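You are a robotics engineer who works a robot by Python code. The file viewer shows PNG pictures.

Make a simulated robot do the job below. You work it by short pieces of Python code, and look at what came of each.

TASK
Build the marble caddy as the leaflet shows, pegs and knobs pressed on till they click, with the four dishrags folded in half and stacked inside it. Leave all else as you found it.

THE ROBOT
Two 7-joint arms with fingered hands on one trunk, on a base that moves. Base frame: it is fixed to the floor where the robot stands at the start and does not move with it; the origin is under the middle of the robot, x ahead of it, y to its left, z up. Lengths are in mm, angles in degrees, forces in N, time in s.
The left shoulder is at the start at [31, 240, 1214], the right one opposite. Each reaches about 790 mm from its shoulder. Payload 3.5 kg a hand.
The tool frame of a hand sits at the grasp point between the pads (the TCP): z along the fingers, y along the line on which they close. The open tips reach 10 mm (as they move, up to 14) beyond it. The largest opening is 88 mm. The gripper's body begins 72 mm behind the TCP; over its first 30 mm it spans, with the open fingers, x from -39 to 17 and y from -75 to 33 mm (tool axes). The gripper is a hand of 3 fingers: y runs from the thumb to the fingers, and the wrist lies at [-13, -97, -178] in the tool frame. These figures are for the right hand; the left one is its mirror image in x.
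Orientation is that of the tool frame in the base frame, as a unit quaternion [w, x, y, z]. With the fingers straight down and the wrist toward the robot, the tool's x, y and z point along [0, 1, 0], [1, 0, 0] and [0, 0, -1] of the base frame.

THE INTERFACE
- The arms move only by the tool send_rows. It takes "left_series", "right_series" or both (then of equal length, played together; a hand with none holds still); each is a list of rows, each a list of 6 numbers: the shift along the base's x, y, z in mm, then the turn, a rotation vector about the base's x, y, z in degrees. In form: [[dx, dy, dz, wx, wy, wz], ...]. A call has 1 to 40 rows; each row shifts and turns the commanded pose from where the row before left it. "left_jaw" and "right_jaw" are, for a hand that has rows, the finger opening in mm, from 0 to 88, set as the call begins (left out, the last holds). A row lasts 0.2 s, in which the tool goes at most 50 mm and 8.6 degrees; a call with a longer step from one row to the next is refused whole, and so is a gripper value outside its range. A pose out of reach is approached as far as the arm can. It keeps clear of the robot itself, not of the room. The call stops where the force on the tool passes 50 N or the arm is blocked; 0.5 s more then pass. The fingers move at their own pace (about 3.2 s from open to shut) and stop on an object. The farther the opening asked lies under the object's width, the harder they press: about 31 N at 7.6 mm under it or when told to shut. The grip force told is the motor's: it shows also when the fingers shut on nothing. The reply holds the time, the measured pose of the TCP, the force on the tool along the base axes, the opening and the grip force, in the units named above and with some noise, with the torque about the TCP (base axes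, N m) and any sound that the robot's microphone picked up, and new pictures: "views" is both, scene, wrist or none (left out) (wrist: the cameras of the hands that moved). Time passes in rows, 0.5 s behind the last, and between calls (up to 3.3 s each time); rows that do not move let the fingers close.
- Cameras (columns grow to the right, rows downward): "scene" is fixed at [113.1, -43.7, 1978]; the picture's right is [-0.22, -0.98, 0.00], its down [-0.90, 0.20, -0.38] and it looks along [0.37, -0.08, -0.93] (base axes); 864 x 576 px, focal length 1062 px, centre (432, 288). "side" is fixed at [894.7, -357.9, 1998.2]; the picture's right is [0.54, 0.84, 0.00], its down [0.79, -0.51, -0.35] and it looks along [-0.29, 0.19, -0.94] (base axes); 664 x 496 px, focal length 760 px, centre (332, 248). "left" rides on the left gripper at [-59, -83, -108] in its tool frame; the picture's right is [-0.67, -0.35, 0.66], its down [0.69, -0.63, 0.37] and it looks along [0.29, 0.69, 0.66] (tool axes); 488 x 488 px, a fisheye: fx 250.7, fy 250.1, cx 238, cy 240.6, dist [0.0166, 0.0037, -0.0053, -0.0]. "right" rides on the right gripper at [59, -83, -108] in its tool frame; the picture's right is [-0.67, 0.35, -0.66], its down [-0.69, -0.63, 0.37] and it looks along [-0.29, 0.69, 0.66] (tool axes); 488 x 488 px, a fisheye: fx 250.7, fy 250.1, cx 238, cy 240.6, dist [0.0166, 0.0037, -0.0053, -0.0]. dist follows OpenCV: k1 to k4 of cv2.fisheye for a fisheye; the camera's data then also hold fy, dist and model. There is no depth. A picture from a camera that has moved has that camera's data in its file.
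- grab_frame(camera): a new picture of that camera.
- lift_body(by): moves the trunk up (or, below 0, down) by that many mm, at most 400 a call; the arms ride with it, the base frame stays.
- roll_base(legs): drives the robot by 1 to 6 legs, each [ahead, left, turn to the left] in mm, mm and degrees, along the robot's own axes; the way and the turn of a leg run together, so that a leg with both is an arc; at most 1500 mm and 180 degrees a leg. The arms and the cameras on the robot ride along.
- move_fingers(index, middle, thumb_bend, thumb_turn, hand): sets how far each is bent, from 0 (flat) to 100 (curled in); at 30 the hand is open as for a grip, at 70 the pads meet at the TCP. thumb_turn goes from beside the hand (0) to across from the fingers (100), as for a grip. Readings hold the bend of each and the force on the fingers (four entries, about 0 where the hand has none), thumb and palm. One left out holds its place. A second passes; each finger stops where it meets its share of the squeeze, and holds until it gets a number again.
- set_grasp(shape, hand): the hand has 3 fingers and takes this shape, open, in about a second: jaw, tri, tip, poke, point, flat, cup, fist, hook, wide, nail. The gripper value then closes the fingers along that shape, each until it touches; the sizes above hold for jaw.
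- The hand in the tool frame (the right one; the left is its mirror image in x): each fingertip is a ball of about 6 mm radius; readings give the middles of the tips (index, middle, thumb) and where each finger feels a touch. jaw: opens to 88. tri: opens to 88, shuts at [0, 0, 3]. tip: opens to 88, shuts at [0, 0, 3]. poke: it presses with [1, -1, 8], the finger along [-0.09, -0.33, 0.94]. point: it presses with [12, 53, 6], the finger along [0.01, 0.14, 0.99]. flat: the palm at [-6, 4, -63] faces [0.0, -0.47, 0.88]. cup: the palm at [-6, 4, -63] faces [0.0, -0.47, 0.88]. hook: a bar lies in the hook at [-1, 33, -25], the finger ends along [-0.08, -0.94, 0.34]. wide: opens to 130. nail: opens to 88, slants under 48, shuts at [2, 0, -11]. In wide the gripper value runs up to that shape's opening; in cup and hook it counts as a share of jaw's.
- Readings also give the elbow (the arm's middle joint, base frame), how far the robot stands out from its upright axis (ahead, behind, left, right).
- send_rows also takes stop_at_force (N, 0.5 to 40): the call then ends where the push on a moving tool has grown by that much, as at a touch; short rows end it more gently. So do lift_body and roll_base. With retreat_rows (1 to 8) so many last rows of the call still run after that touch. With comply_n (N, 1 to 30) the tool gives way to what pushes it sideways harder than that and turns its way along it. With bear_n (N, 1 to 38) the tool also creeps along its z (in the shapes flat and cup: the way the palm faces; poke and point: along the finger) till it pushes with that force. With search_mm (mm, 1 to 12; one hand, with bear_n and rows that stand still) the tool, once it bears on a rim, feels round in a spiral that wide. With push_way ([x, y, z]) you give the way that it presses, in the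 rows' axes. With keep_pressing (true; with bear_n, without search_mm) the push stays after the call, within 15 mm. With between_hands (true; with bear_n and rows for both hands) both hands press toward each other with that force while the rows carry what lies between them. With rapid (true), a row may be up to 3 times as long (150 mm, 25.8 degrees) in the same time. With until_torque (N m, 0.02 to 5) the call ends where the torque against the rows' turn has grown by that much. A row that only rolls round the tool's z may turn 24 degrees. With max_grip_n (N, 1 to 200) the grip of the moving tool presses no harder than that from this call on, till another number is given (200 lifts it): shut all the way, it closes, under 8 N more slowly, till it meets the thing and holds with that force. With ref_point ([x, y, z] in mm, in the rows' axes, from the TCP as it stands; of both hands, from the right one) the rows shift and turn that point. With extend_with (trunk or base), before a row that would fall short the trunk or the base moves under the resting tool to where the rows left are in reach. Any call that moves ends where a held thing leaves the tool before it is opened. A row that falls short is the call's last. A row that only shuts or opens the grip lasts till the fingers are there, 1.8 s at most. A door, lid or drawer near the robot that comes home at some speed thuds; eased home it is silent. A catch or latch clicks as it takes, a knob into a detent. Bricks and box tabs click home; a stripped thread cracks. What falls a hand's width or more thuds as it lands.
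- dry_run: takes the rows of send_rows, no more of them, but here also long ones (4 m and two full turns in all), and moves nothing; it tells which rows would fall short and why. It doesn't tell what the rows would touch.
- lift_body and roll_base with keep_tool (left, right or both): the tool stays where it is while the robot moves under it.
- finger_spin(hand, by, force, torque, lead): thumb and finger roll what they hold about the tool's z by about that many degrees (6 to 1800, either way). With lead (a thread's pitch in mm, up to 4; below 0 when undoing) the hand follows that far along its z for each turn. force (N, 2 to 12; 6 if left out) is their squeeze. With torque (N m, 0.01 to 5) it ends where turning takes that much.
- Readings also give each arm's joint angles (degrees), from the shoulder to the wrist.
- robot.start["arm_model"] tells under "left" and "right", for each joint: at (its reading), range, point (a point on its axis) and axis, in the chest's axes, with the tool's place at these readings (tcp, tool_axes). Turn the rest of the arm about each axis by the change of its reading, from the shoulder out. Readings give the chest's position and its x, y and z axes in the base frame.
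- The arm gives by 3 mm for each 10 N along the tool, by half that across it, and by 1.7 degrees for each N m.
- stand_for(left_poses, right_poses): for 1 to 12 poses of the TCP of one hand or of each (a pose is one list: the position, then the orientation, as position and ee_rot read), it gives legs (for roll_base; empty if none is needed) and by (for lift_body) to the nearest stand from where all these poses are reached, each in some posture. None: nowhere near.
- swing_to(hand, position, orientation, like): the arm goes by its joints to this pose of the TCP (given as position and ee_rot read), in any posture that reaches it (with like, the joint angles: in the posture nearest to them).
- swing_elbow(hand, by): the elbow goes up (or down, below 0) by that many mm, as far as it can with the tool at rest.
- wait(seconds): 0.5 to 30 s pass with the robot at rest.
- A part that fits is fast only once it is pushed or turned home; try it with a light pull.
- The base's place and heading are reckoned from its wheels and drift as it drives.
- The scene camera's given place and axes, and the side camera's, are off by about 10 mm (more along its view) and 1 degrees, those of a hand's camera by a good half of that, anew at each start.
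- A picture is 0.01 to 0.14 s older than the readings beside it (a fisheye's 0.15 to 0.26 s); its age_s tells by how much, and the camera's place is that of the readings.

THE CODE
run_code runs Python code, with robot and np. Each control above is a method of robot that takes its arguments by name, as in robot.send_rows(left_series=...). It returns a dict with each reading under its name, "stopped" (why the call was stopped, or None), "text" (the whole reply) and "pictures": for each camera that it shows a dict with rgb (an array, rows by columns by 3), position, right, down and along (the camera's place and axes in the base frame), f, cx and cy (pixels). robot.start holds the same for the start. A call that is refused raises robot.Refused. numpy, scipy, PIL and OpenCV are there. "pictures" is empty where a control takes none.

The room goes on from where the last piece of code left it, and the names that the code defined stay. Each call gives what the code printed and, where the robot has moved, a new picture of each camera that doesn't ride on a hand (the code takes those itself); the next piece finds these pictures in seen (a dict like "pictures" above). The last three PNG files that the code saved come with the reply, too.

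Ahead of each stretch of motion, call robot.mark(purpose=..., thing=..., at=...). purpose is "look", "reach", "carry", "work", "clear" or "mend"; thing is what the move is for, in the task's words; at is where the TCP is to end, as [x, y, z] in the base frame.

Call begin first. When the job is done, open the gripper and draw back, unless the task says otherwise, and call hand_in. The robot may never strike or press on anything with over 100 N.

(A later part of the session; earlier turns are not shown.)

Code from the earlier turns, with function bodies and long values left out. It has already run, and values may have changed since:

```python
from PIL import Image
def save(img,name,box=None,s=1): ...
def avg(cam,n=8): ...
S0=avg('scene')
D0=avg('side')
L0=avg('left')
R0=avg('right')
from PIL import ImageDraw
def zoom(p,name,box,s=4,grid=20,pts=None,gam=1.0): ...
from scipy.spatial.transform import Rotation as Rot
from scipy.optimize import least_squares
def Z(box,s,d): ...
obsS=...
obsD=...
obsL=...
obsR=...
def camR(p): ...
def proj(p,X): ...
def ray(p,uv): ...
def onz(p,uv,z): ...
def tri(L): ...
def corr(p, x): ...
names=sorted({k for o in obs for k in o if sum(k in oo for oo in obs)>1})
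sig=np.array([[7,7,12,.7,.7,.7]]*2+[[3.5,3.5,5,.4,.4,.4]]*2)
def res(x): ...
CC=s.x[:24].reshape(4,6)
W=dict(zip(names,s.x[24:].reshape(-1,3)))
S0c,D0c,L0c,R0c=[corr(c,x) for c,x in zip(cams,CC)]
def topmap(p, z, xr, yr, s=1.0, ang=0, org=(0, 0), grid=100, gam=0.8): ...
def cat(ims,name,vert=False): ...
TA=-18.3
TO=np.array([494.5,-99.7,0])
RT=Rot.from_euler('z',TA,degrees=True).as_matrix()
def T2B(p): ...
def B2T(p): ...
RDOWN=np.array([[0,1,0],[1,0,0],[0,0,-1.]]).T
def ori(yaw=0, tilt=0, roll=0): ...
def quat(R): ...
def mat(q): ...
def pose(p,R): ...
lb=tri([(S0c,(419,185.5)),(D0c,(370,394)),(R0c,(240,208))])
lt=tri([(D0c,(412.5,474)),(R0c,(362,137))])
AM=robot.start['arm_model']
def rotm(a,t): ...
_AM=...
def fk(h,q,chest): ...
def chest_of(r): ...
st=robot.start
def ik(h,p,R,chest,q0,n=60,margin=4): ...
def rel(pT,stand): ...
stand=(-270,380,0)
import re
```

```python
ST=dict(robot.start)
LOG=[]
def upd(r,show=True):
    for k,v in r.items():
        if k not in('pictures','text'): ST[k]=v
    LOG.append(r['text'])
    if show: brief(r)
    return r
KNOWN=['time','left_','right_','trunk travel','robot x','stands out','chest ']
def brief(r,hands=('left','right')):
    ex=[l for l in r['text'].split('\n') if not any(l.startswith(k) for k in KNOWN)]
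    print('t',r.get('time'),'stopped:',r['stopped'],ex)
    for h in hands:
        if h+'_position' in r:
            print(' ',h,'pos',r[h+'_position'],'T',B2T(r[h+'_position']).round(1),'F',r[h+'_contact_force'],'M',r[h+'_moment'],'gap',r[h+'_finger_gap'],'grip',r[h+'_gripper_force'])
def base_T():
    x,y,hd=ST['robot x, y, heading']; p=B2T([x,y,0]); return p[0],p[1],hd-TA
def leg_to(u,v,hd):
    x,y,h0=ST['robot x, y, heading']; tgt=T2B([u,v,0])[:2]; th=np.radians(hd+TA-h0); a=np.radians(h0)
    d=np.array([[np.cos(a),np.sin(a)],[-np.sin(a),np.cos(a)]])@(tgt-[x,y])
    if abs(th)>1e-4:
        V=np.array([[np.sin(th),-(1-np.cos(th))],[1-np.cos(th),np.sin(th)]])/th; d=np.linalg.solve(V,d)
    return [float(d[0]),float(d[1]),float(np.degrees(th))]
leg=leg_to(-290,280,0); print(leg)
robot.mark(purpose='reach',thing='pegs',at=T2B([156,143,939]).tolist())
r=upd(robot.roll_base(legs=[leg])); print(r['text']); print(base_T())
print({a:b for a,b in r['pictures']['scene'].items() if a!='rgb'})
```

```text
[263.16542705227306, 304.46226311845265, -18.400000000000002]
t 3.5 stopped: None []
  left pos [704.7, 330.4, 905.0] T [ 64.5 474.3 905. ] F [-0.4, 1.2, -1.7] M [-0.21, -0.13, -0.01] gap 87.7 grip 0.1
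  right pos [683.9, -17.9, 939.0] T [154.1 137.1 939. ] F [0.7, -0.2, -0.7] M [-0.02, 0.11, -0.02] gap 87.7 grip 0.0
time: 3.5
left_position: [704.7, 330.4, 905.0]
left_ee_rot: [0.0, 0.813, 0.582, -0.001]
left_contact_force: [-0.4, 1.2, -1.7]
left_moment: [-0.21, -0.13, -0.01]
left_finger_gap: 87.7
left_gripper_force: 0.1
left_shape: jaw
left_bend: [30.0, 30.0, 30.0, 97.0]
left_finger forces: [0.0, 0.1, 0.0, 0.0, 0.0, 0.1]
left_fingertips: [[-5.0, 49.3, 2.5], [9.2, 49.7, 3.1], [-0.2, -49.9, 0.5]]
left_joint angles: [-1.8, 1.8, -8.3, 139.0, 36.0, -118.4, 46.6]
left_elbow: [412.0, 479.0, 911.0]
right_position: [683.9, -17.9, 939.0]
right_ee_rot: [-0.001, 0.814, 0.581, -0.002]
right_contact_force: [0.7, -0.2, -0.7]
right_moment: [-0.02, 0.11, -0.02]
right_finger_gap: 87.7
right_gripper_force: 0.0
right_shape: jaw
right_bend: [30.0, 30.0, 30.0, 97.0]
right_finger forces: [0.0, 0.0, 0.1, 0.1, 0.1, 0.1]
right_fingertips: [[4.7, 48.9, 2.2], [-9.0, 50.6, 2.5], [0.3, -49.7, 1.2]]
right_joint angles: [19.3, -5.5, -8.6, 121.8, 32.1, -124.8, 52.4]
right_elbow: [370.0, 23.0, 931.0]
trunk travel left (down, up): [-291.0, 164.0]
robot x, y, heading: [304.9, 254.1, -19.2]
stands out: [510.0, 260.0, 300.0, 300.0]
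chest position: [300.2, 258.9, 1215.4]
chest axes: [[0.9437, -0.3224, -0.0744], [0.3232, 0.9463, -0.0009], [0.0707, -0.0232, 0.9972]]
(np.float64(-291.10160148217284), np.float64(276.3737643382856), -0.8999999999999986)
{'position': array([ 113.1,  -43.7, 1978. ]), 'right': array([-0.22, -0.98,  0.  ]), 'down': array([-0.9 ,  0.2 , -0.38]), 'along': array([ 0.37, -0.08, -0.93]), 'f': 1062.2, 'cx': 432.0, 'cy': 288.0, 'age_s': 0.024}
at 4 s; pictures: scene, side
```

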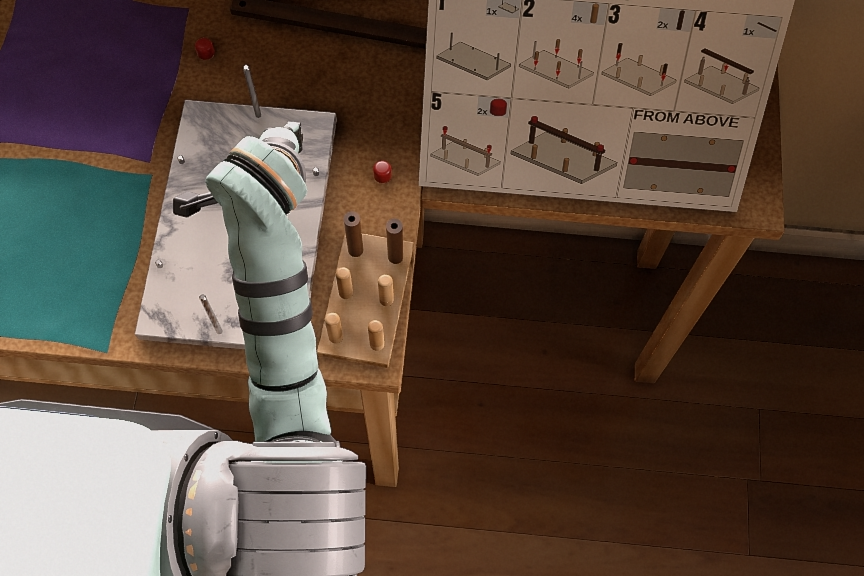

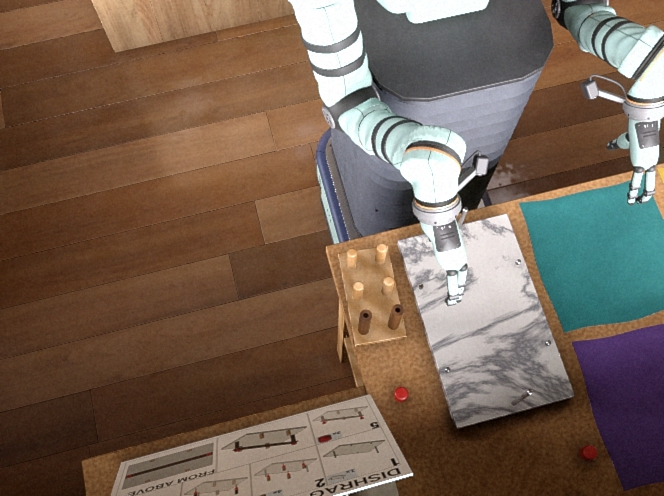

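```python
def snap(cam,n=6):
    p=avg(cam,n)
    if cam in('left','right'):
        p['tp']=np.array(ST[cam+'_position'],float); p['tR']=mat(ST[cam+'_ee_rot'])
    p['cam']=cam
    return p
R1=snap('right'); L1=snap('left'); S1=snap('scene'); D1=snap('side')
for p,h in ((R0,'right'),(L0,'left')):
    p['tp']=np.array(st[h+'_position']); p['tR']=mat(st[h+'_ee_rot']); p['cam']=h
S0['cam']='scene'; D0['cam']='side'
for p in (R0,R1,L0,L1): print((p['position']-p['tp'])@p['tR'], (p['tR'].T@camR(p)).T.ravel())
zoom(R1,'a.png',(0,0,488,488),3,pts=proj(corr(R1,CC[3]),np.array(list(W.values()))),gam=.8,grid=40)
zoom(L1,'b.png',(0,0,488,488),3,pts=proj(corr(L1,CC[2]),np.array(list(W.values()))),gam=.8,grid=40)
```

```text
[  58.05  -82.25 -107.67] [-0.67  0.35 -0.66 -0.68 -0.63  0.37 -0.29  0.7   0.66]
[  58.44  -82.34 -107.6 ] [-0.67  0.35 -0.66 -0.69 -0.63  0.37 -0.28  0.7   0.66]
[ -58.72  -82.91 -108.33] [-0.67 -0.35  0.66  0.69 -0.63  0.37  0.28  0.7   0.66]
[ -58.74  -82.76 -108.11] [-0.67 -0.35  0.66  0.69 -0.63  0.37  0.29  0.7   0.66]
at 4 s; pictures: a.png, b.png
```

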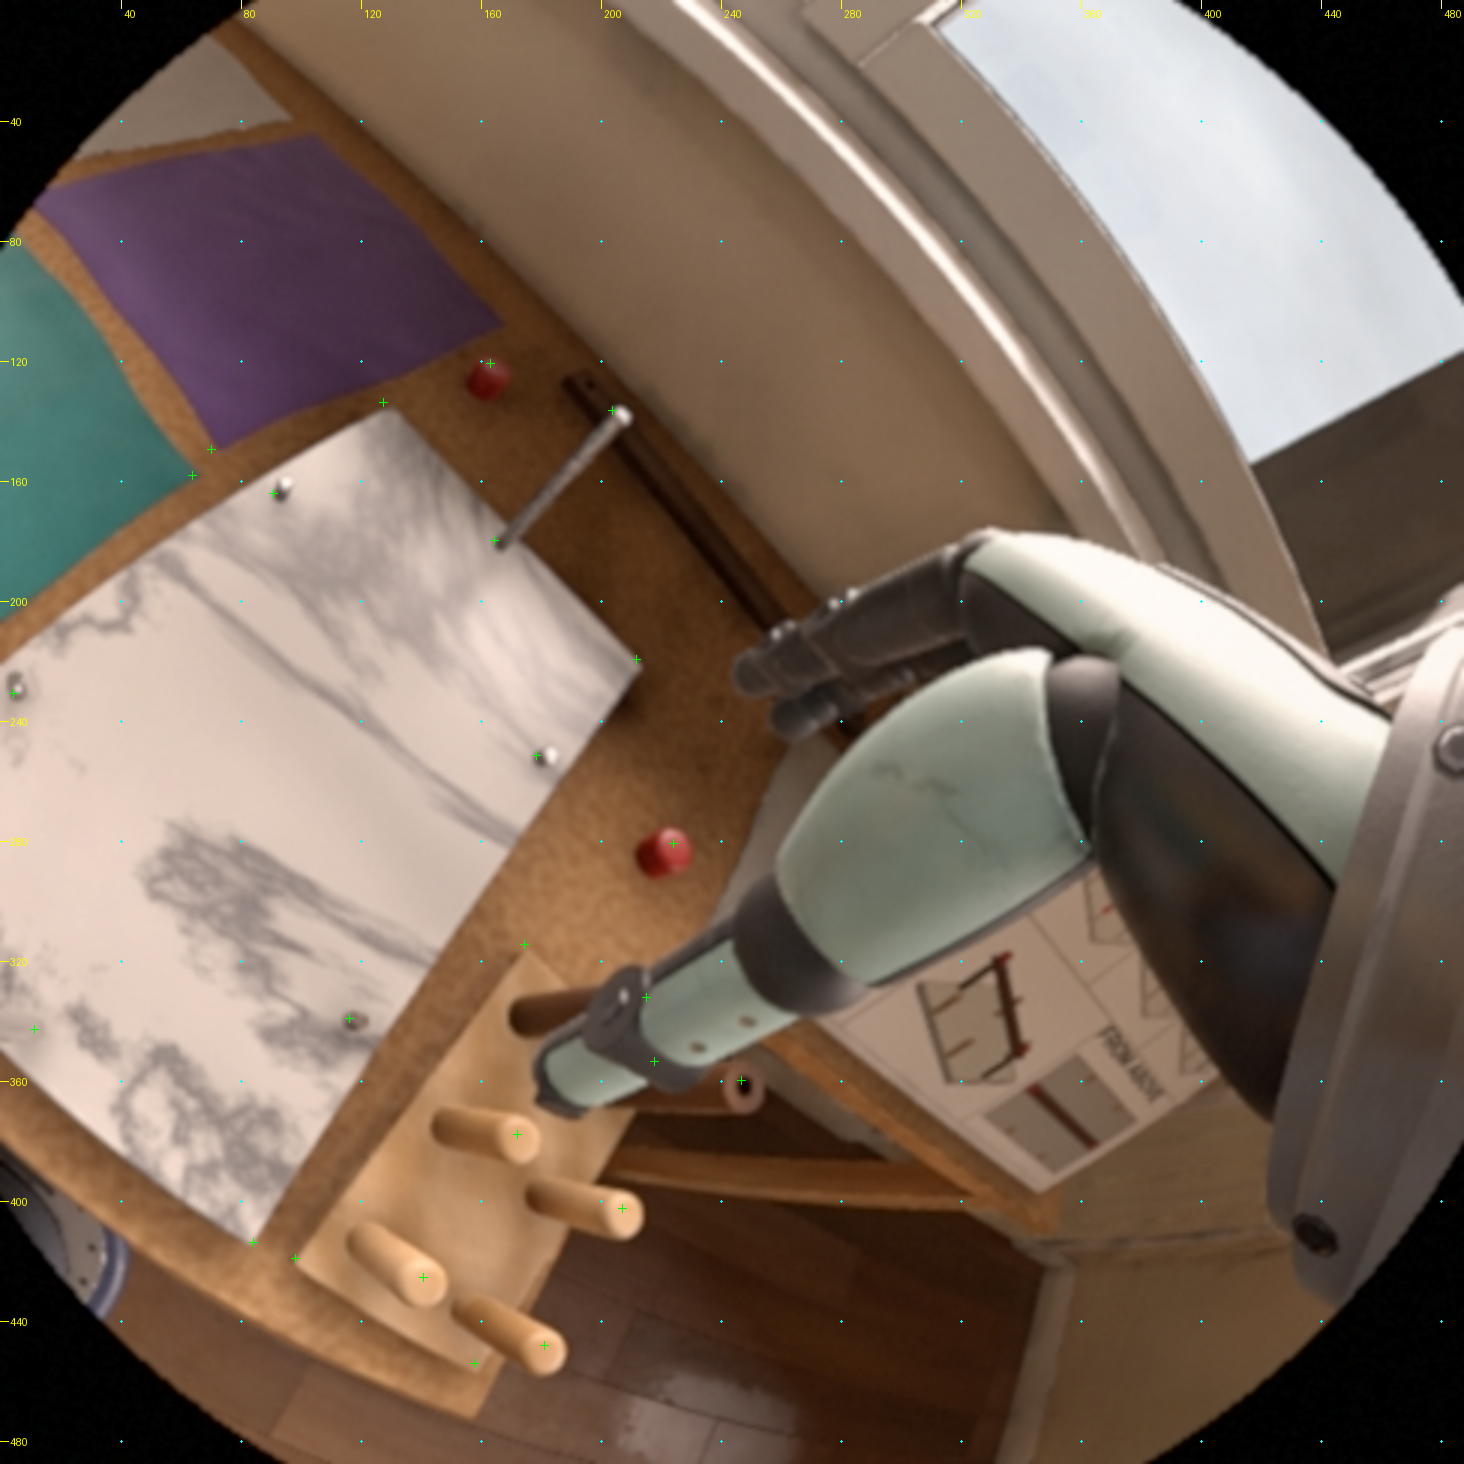

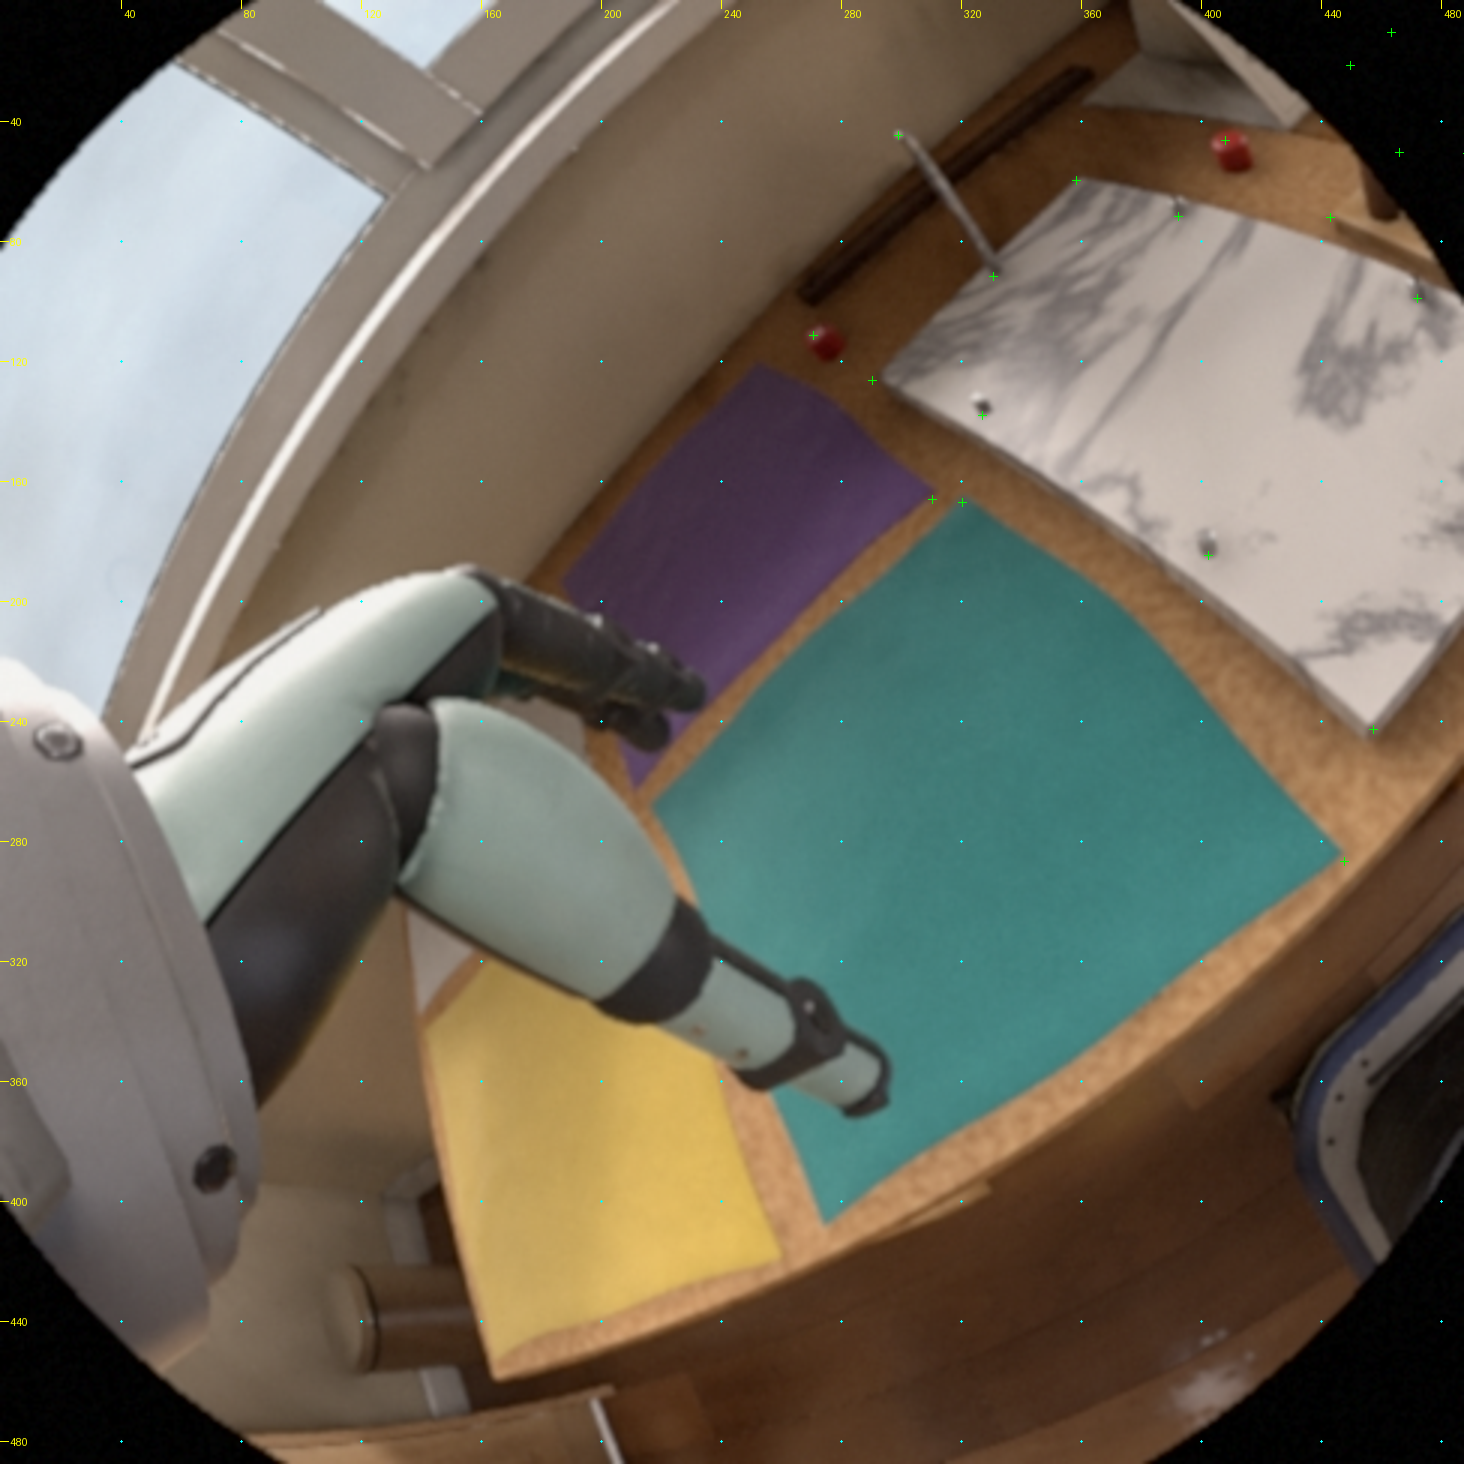

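```python
VIEWS=[dict(p=S0,st=0,o=obsS),dict(p=D0,st=0,o=obsD),dict(p=L0,st=0,o=obsL),dict(p=R0,st=0,o=obsR)]
VIEWS.append(dict(p=R1,st=1,o=Z((0,0),3,dict(pFL=(392,408),pFR=(642,668),pNR=(255,1247),rFt=(623,414),rFb=(501,544),sFLb=(281,493),sFRb=(541,759),sNRb=(349,1021),sNLb=(16,684),kR=(674,849),kL=(493,370),gML=(519,1141),gMR=(624,1215),gNL=(426,1285),gNR=(545,1352),vR=(744,1087),cPNR=(217,451),cPFR=(505,323),cPFL=(316,133),cPNL=(32,204),cTFR=(197,478)))))
VIEWS.append(dict(p=L1,st=1,o=Z((0,0),3,dict(pFL=(881,373),pFR=(1084,177),pNL=(1369,725),rFt=(901,135),rFb=(997,268),sFLb=(984,407),sNLb=(1208,548),kR=(1228,143),kL=(820,334),cPNR=(935,490),cPFR=(757,363),cPFL=(560,582),cPNL=(637,791),cTFR=(965,494),cTNR=(1343,853)))))
obsS.update(Z((140,0),5,dict(cPFR=(245,42))))
CAMI={'scene':0,'side':1,'left':2,'right':3}
PIV=np.array([750.,0,0])
def stT(x):  # odometry frame -> world
    R=Rot.from_euler('z',x[2],degrees=True).as_matrix(); return R,PIV-R@PIV+[x[0],x[1],0]
def xf(p,R,t):
    q=dict(p); q['position']=R@p['position']+t
    for k in('right','down','along'): q[k]=R@p[k]
    return q
TOOLOBS=[]  # (cam, point in tool frame, uv, sigma px)
def toolcam(cam,C):
    p=R1 if cam=='right' else L1
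    q=dict(p); s=1 if cam=='right' else -1
    q['position']=TC[cam][0]; q['right'],q['down'],q['along']=TC[cam][1].T
    return corr(q,C)
TC={}
for cam,ps in(('right',(R0,R1)),('left',(L0,L1))):
    TC[cam]=(np.mean([(p['position']-p['tp'])@p['tR'] for p in ps],0),Rot.from_matrix([p['tR'].T@camR(p) for p in ps]).mean().as_matrix())
STO={0:np.zeros(3)}
WW=dict(W)
EXTRA=[]
def BA(verbose=True):
    global CC,WW,STO,VE
    ns=max(v['st'] for v in VIEWS); nv=len(VIEWS)
    nm=sorted({k for v in VIEWS for k in v['o'] if sum(k in w['o'] for w in VIEWS)>1})
    X0=np.array([WW[n] if n in WW else tri([(corr(v['p'],CC[CAMI[v['p']['cam']]]),v['o'][n]) for v in VIEWS if n in v['o']]) for n in nm])
    idx=[[i for i,n in enumerate(nm) if n in v['o']] for v in VIEWS]; uv=[np.array([v['o'][nm[i]] for i in ii]) for v,ii in zip(VIEWS,idx)]
    def unpack(x):
        return x[:24].reshape(4,6),np.vstack([np.zeros(3),x[24:24+3*ns].reshape(-1,3)]),x[24+3*ns:24+3*ns+6*nv].reshape(-1,6),x[24+3*ns+6*nv:].reshape(-1,3)
    def res(x,det=False):
        C,So,E,X=unpack(x); r=[(C/sig).ravel(),(So[1:]/[8,8,.6]).ravel(),(E/[.4,.4,.4,.08,.08,.08]).ravel()]; d=[]
        for v,ii,u,e in zip(VIEWS,idx,uv,E):
            q=corr(v['p'],C[CAMI[v['p']['cam']]]+e)
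            if v['p']['cam'] in('left','right'): q=xf(q,*stT(So[v['st']]))
            ee=proj(q,X[ii])-u; d.append(ee); r.append((ee/.45).ravel())
        for cam,pt,u,s in TOOLOBS: r.append((proj(toolcam(cam,C[CAMI[cam]]),np.array(pt))[0]-u)/s)
        D=dict(zip(nm,X))
        zs=np.array([D[k][2] for k in ['pNL','pNR','pFL','pFR','rNb','rFb','sNLb','sNRb','sFLb','sFRb']]); r.append((zs-zs.mean())/.3)
        zs=np.array([D[k][2] for k in ['gNL','gNR','gML','gMR']]); r.append((zs-zs.mean())/.3)
        zs=np.array([D[k][2] for k in nm if k[0]=='c']); r.append((zs-zs.mean())/.7)
        r.append((D['rNt']-D['rNb'])[:2]/.2); r.append((D['rFt']-D['rFb'])[:2]/.2); r.append([(D['rFt']-D['rNt'])[2]/.2])
        # plate symmetry
        c0=(D['sNLb']+D['sFRb'])/2
        for a,b in(('sNRb','sFLb'),('rNb','rFb'),('pNL','pFR'),('pNR','pFL')): r.append(((D[a]+D[b])/2-c0)[:2]/.3)
        for n,stn,pt,s in EXTRA:
            R,t=stT(So[stn]); r.append((D[n]-(R@np.array(pt)+t))/np.array(s))
        if det: return d
        return np.concatenate(r)
    x0=np.r_[CC.ravel(),np.array([STO.get(i,np.zeros(3)) for i in range(1,ns+1)]).ravel(),np.zeros(6*nv),X0.ravel()]
    s=least_squares(res,x0,loss='soft_l1',max_nfev=25)
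    CC,So,VE,X=unpack(s.x); STO={i:a for i,a in enumerate(So)}; WW=dict(zip(nm,X))
    if verbose:
        print(CC); print(So)
        for v,ii,d in zip(VIEWS,idx,res(s.x,True)):
            print(v['p']['cam'],v['st'],'rms',np.sqrt((d**2).mean()).round(2),[(nm[i],e.round(1).tolist()) for i,e in zip(ii,d) if np.abs(e).max()>1.2])
CUR=1
def Wc(n):  # landmark in the present odometry frame
    R,t=stT(STO[CUR]); return R.T@((WW[n] if isinstance(n,str) else n)-t)
def cc(p):  # corrected camera in the present odometry frame
    q=corr(p,CC[CAMI[p['cam']]])
    if p['cam'] in('scene','side'):
        R,t=stT(STO[CUR]); q=xf(q,R.T,-R.T@t)
    return q
import time; t0=time.time(); BA(); print(time.time()-t0)
for n in WW: print(n,B2T(Wc(n)))

from scipy.interpolate import PchipInterpolator
from scipy.spatial.transform import Slerp
def cur(h): return np.array(ST[h+'_position'],float),mat(ST[h+'_ee_rot'])
def path(h,wps,step=36,rstep=6.5,n=None,start=None,ease=True):
    P=[start or cur(h)]+[(np.array(p,float),R) for p,R in wps]
    P=[(p,R if R is not None else None) for p,R in P]
    for i in range(1,len(P)):
        if P[i][1] is None: P[i]=(P[i][0],P[i-1][1])
    pos=np.array([p for p,R in P]); R0=P[0][1]
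    rv=np.array([Rot.from_matrix(R@R0.T).as_rotvec() for p,R in P])
    seg=[max(np.linalg.norm(pos[i+1]-pos[i])/step,np.degrees(Rot.from_matrix(P[i+1][1]@P[i][1].T).magnitude())/rstep,.05) for i in range(len(P)-1)]
    s=np.r_[0,np.cumsum(seg)]
    f=PchipInterpolator(s,np.c_[pos,rv]) if len(P)>2 else (lambda t:np.c_[pos,rv][0]+np.outer(t/s[-1],np.c_[pos,rv][1]-np.c_[pos,rv][0]))
    N=n or max(1,int(np.ceil(s[-1]*1.15+ (1 if ease else 0))))
    while True:
        w=np.ones(N)
        if ease and N>=3: w[0]=w[-1]=.45
        if ease and N>=6: w[1]=w[-2]=.85
        t=np.r_[0,np.cumsum(w)]/w.sum()*s[-1]; Y=f(t)
        Rs=Rot.from_rotvec(Y[:,3:])
        rows=np.c_[np.diff(Y[:,:3],axis=0),np.degrees((Rs[1:]*Rs[:-1].inv()).as_rotvec())]
        if n or (np.linalg.norm(rows[:,:3],axis=1).max()<48 and np.linalg.norm(rows[:,3:],axis=1).max()<8.3): break
        N+=1
    return rows.round(3).tolist()
def go(h,wps,jaw=None,step=36,rstep=6.5,show=True,**kw):
    a={h+'_series':path(h,wps,step,rstep)}
    if jaw is not None: a[h+'_jaw']=jaw
    r=upd(robot.send_rows(**a,**kw),False)
    if show: brief(r,(h,))
    return r
def oT(yaw=0,tilt=0,roll=0): return ori(yaw+TA,tilt,roll)
RP=oT(40)
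wps=[(Wc('gNL')+[0,0,30],RP),(Wc('gNL')+[0,0,-20],RP),(Wc('gNL')+[0,0,20],RP),(Wc('sFLb')+[0,0,60],RP),(Wc('sFLb')+[0,0,40],RP),(Wc('gNR')+[0,0,-20],RP),(Wc('rNt')+[0,0,90],RP),(Wc('rFt')+[0,0,90],RP),(Wc('rFb')+[0,0,70],RP)]
def dry(h,wps):
    rows=[];p,R=cur(h)
    for q,S in wps:
        rows.append(np.r_[q-p,np.degrees(Rot.from_matrix(S@R.T).as_rotvec())].tolist()); p,R=q,S
    return robot.dry_run(**{h+'_series':rows})['text']
print(dry('right',wps))
```

```text
[[-3.89  2.11  8.53  0.46  0.63  0.07]
 [ 8.63 -0.9  -4.75  0.21  0.16  0.39]
 [-1.68 -0.53 -2.05  0.02  0.13  0.12]
 [ 0.36  4.87  2.36  0.07  0.01 -0.3 ]]
[[ 0.    0.    0.  ]
 [-0.14  2.17  0.63]]
scene 0 rms 0.28 []
side 0 rms 0.25 []
left 0 rms 0.32 []
right 0 rms 0.46 [('pNR', [1.3, -0.6]), ('rFt', [0.4, -1.3])]
right 1 rms 0.74 [('cPNL', [-3.2, -1.1]), ('sNLb', [0.3, 2.5])]
left 1 rms 0.6 [('pFL', [-1.5, 0.4]), ('rFt', [0.2, -1.5])]
0.9642717838287354
cPFL [536.16 593.47 735.98]
cPFR [527.21 348.85 736.  ]
cPNL [286.07 599.22 735.47]
cPNR [278.2  357.73 735.94]
cTFR [259.45 350.59 736.22]
cTNR [ 12.14 360.35 737.11]
gML [112.37  77.53 807.03]
gMR [107.51  26.52 806.93]
gNL [ 53.78  83.11 807.13]
gNR [ 48.74  32.27 806.95]
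kL [455.84 311.94 753.52]
kR [287.91  50.29 753.05]
pFL [365.58 321.34 755.78]
pFR [362.75 120.11 755.71]
pNL [ 32.7  325.61 755.45]
pNR [ 29.85 122.44 755.73]
rFb [351.21 221.4  756.09]
rFt [351.25 221.38 864.54]
rNb [ 44.72 224.17 755.75]
rNt [ 44.81 224.05 864.55]
sFLb [273.19 309.83 755.96]
sFRb [270.84 134.02 755.78]
sNLb [124.79 311.61 755.94]
sNRb [122.47 135.98 755.7 ]
tFL [196.94  87.65 745.87]
tFR [188.46   0.57 744.88]
tNL [ 31.51 103.8  745.63]
tNR [ 23.08  16.82 743.95]
vL [170.58  71.93 836.03]
vR [165.68  20.89 835.75]
every row is in reach
right fingertips at the last pose, as now bent (base frame): [[939.0, 23.0, 826.0], [946.0, 10.0, 825.0], [849.0, -19.0, 827.0]]
at 4 s; pictures: scene, side
```

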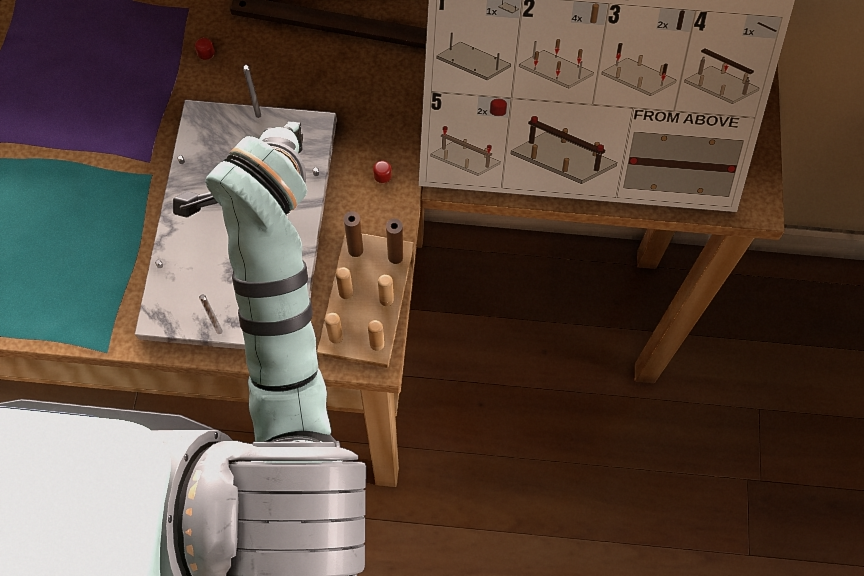

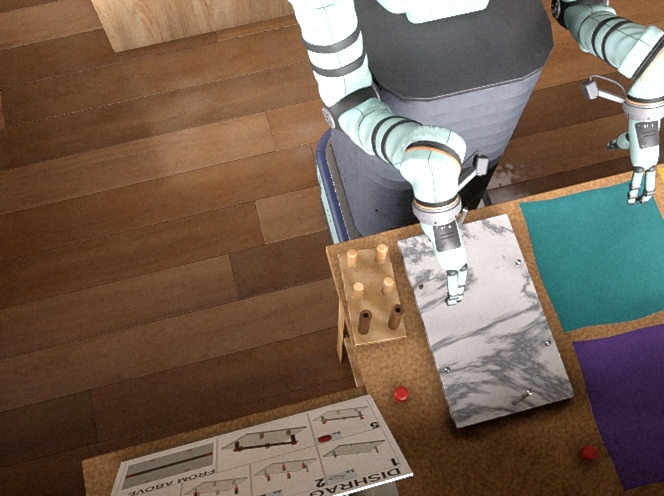

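```python
g=Wc('gNL')
robot.mark(purpose='reach',thing='peg',at=(g+[0,0,-20]).tolist())
r=go('right',[(g+[0,0,60],RP),(g+[0,0,24],RP)],jaw=38,step=30)
print(ST['right_fingertips'],ST['right_joint angles'],ST['right_elbow'])
R2=snap('right'); print(ST['right_fingertips'])
def Wall(): return np.array([Wc(n) for n in WW])
def tips(h): p,R=cur(h); return p+np.array(ST[h+'_fingertips'])@R.T
zoom(R2,'a.png',(0,0,488,488),3,pts=proj(cc(R2),np.vstack([Wall(),tips('right')])),gam=.8,grid=40)
```

```text
t 6.7 stopped: None ["right joints allow a turn about the tool's z of: [50.0, -270.0]"]
  right pos [569.9, -37.5, 832.7] T [ 52.1  82.7 832.7] F [0.6, -0.1, -0.3] M [-0.08, 0.09, -0.1] gap 38.1 grip 0.1
[[4.8, 24.2, 2.9], [-8.5, 25.0, 3.2], [-0.3, -25.9, 1.3]] [-4.6, 17.7, -6.7, 125.1, 61.7, -94.9, 5.1] [212.0, -60.0, 925.0]
[[4.8, 24.2, 2.9], [-8.5, 25.0, 3.2], [-0.3, -25.9, 1.3]]
at 7 s; pictures: scene, side, a.png
```

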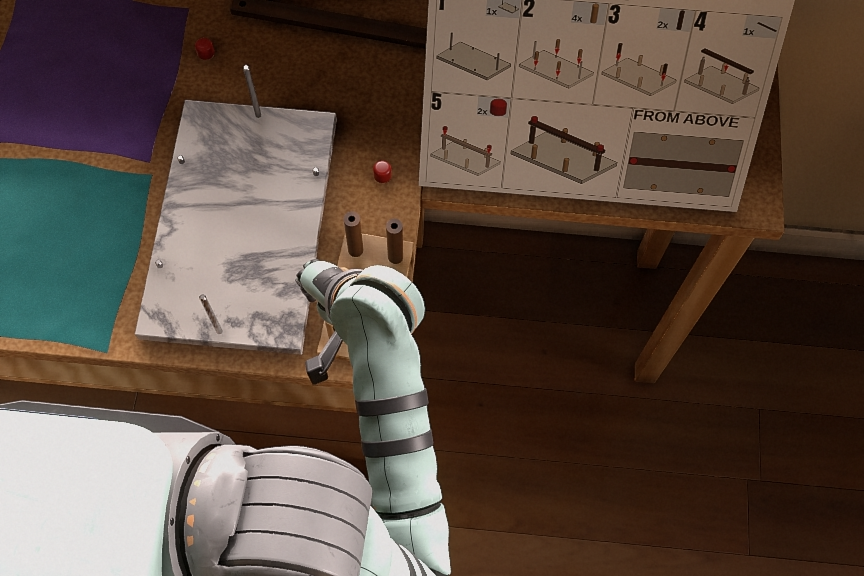

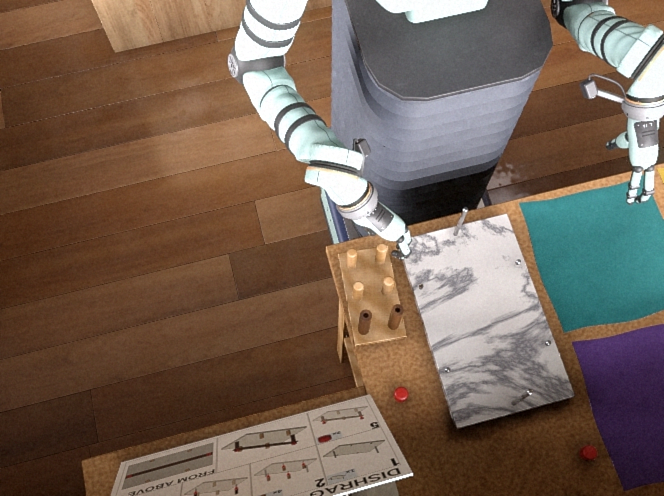

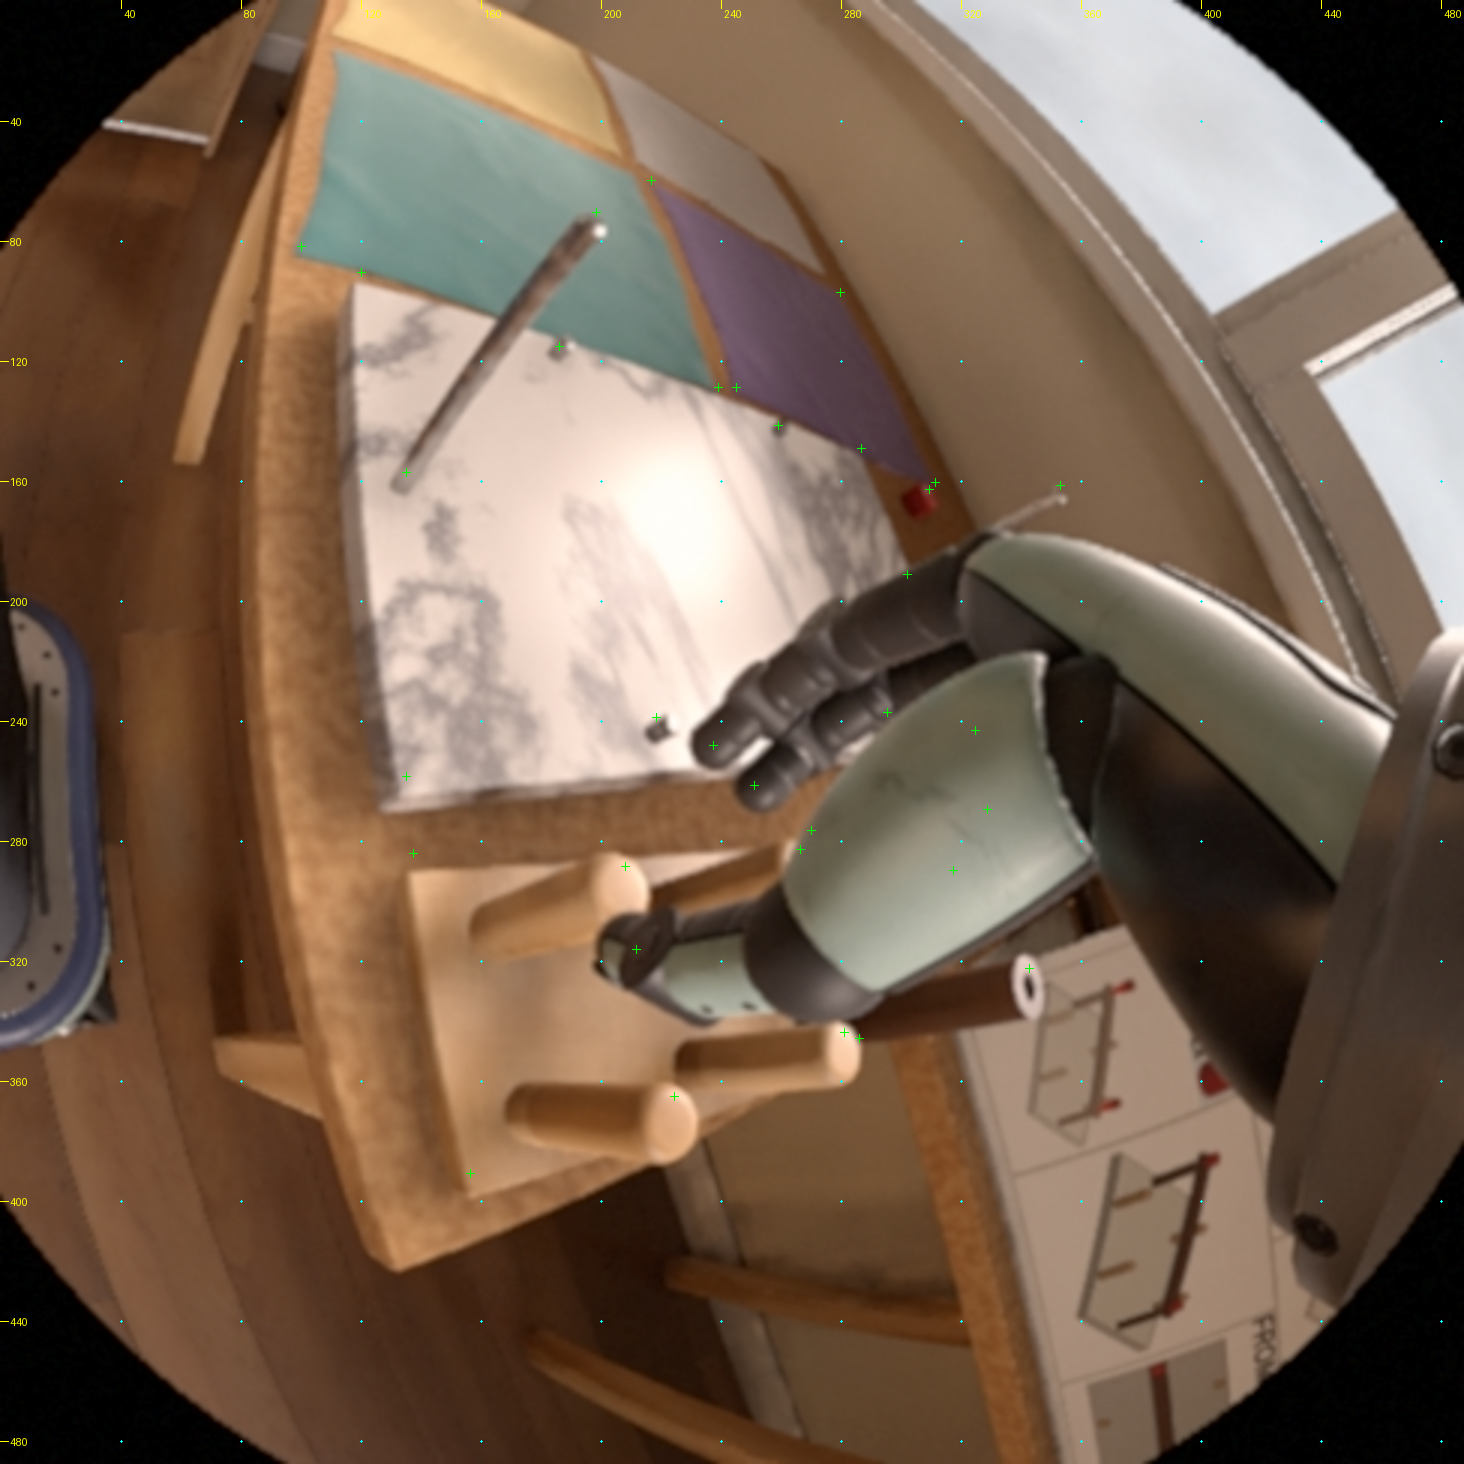

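```python
zoom(R2,'a.png',(120,220,300,400),8,gam=.7,grid=20)
print(Rot.from_matrix(cur('right')[1]@RP.T).as_rotvec(degrees=True), g+[0,0,24]-cur('right')[0], ST['chest position'])
def exact(p):
    t,R=TC[p['cam']]; Rt=camR(p)@R.T; return p['position']-Rt@t,Rt
print(exact(R2)[0],Rot.from_matrix(exact(R2)[1]@RP.T).as_rotvec(degrees=True))
```

```text
[0.06 0.09 0.06] [ 1.76 -0.18 -1.57] [298.3, 257.9, 1215.6]
[569.76 -38.33 832.7 ] [0.06 0.14 0.08]
at 7 s; pictures: a.png
```

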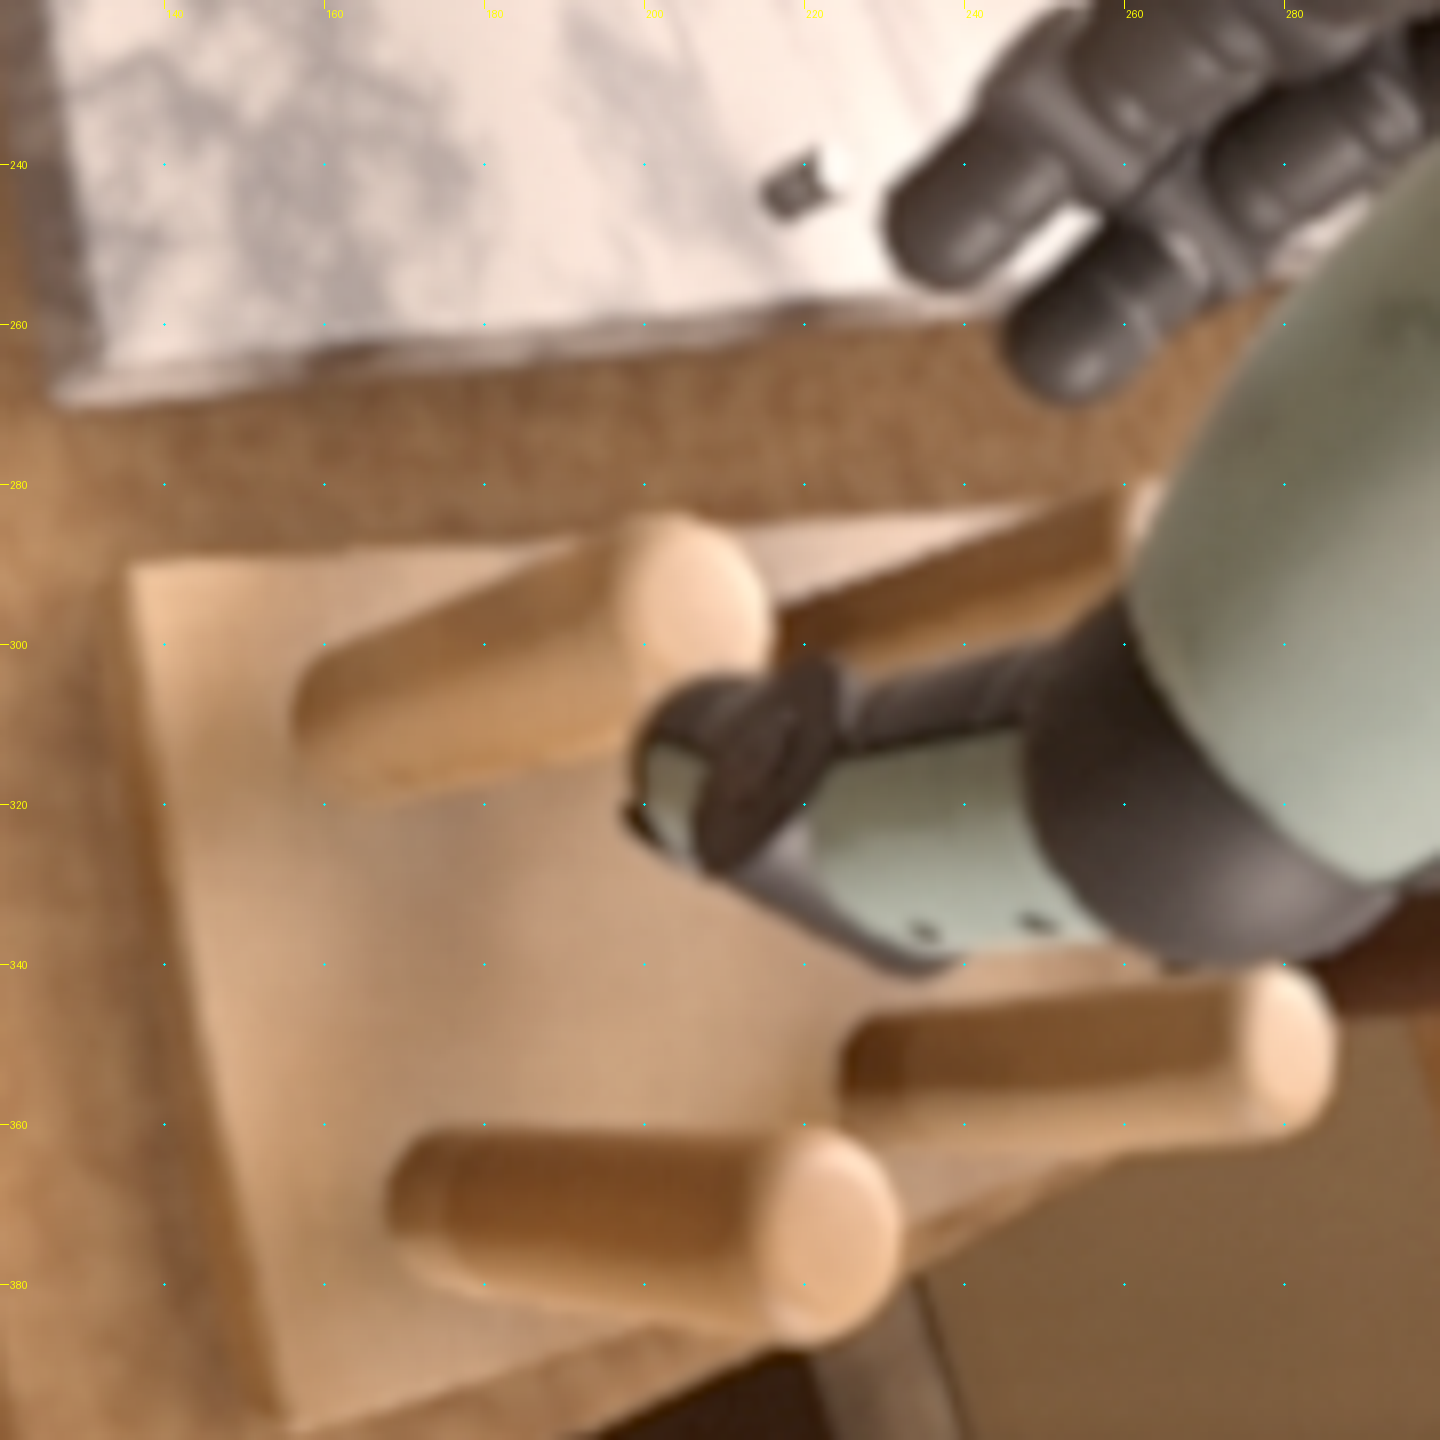

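```python
def avg(cam,n=8):
    L=[robot.grab_frame(camera=cam)['pictures'][cam] for i in range(n)]
    p=dict(L[-1]); p['rgb']=np.mean([x['rgb'].astype(float) for x in L],0).round().astype(np.uint8)
    for k in('position','right','down','along'): p[k]=np.mean([x[k] for x in L],0)
    p['psd']=np.std([x['position'] for x in L],0)
    return p
R2=snap('right',10); print(R2['psd'],exact(R2)[0])
o=Z((0,0),3,dict(pNL=(354,284),rNt=(591,229),rNb=(401,486),sNLb=(559,351),sFLb=(779,429),rFt=(1062,499),vR=(1028,987),cTNR=(294,255),kL=(923,497),cPFR=(932,484)))
o.update(Z((120,220),8,dict(pNR=(105,372),sNRb=(785,197),gNL=(697,605),gNR=(833,1235),gMR=(1288,1050),tNL=(130,570),tNR=(290,1428))))
VIEWS.append(dict(p=R2,st=1,o=o))
f=Z((120,220),8,dict(i=(948,225),m=(1068,340)))
TOOLOBS+= [('right',[4.8,24.2,2.9],f['i'],1.2),('right',[-8.5,25.0,3.2],f['m'],1.2)]
BA()
for n in WW: print(n,B2T(Wc(n)))
```

```text
[0. 0. 0.] [569.76 -38.33 832.7 ]
[[ -2.46  -1.17   5.27   0.47   0.65  -0.02]
 [ 10.84   4.85 -13.37   0.09   0.09   0.37]
 [  1.1   -0.79   2.99  -0.08   0.2    0.03]
 [  0.02   5.9    9.24   0.07   0.05  -0.45]]
[[0.   0.   0.  ]
 [3.53 5.3  0.58]]
scene 0 rms 0.33 [('kL', [-0.1, 1.3])]
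side 0 rms 0.23 []
left 0 rms 0.33 []
right 0 rms 0.43 [('pFR', [0.1, 1.2])]
right 1 rms 0.75 [('cPNL', [-3.2, -1.4]), ('sNLb', [0.3, 2.4])]
left 1 rms 0.6 [('pFL', [-1.6, 0.3]), ('rFt', [0.4, -1.5])]
right 1 rms 0.64 [('gNL', [0.2, 1.3]), ('kL', [1.5, -0.3]), ('rFt', [-0.5, -1.6])]
cPFL [543.33 594.93 726.87]
cPFR [535.41 348.61 726.93]
cPNL [291.23 600.84 726.41]
cPNR [283.95 356.62 726.89]
cTFR [265.01 349.37 727.18]
cTNR [ 14.86 358.64 728.02]
gML [116.77  73.11 799.66]
gMR [112.03  21.49 799.64]
gNL [ 57.53  78.95 799.75]
gNR [ 52.62  27.13 799.64]
kL [463.7  310.9  743.94]
kR [294.21  45.89 745.  ]
pFL [372.2  320.01 747.4 ]
pFR [369.83 116.68 747.38]
pNL [ 35.79 323.41 746.61]
pNR [ 33.11 118.11 747.36]
rFb [357.93 218.92 747.74]
rFt [357.99 218.89 857.12]
rNb [ 48.3  221.08 747.43]
rNt [ 48.44 220.91 857.1 ]
sFLb [278.79 308.19 747.74]
sFRb [276.88 130.42 747.46]
sNLb [128.95 309.64 747.74]
sNRb [127.07 132.07 747.43]
tFL [202.27  83.39 737.62]
tFR [193.86  -4.59 736.87]
tNL [ 34.91  99.39 737.59]
tNR [ 26.69  11.24 736.22]
vL [175.56  67.61 828.89]
vR [170.77  16.06 828.62]
at 7 s; pictures: none, as the robot has not moved
```

```python
def ballpts(p,c,r=6,n=16):
    d=c-p['position']; d/=np.linalg.norm(d); a=np.cross(d,[0.3,.2,1]); a/=np.linalg.norm(a); b=np.cross(d,a)
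    t=np.linspace(0,2*np.pi,n,endpoint=False); return c+r*(np.outer(np.cos(t),a)+np.outer(np.sin(t),b))
def zim(p,box,s=6,pts=None,gam=.7,grid=20,dots=None):
    zoom(p,'_t.png',box,s,grid,pts,gam); im=Image.open('_t.png').copy(); os.remove('_t.png')
    if dots is not None:
        d=ImageDraw.Draw(im)
        for q in dots:
            x=(q[0]-box[0]+.5)*s; y=(q[1]-box[1]+.5)*s; d.ellipse([x-1.2,y-1.2,x+1.2,y+1.2],fill=(0,255,0))
    return im
import os
ims=[]
for cam,p,boxes in(('right',R1,[(230,200,290,260),(165,320,225,380)]),('left',L1,[(190,205,250,265),(250,320,310,380)])):
    q=toolcam(cam,CC[CAMI[cam]]); dots=np.vstack([proj(q,ballpts(q,np.array(c))) for c in st[cam+'_fingertips']])
    ims+=[zim(p,b,10,dots=dots,gam=.6) for b in boxes]
cat(ims[:2],'a.png'); cat(ims[2:],'b.png')
```

```text
at 7 s; pictures: a.png, b.png
```

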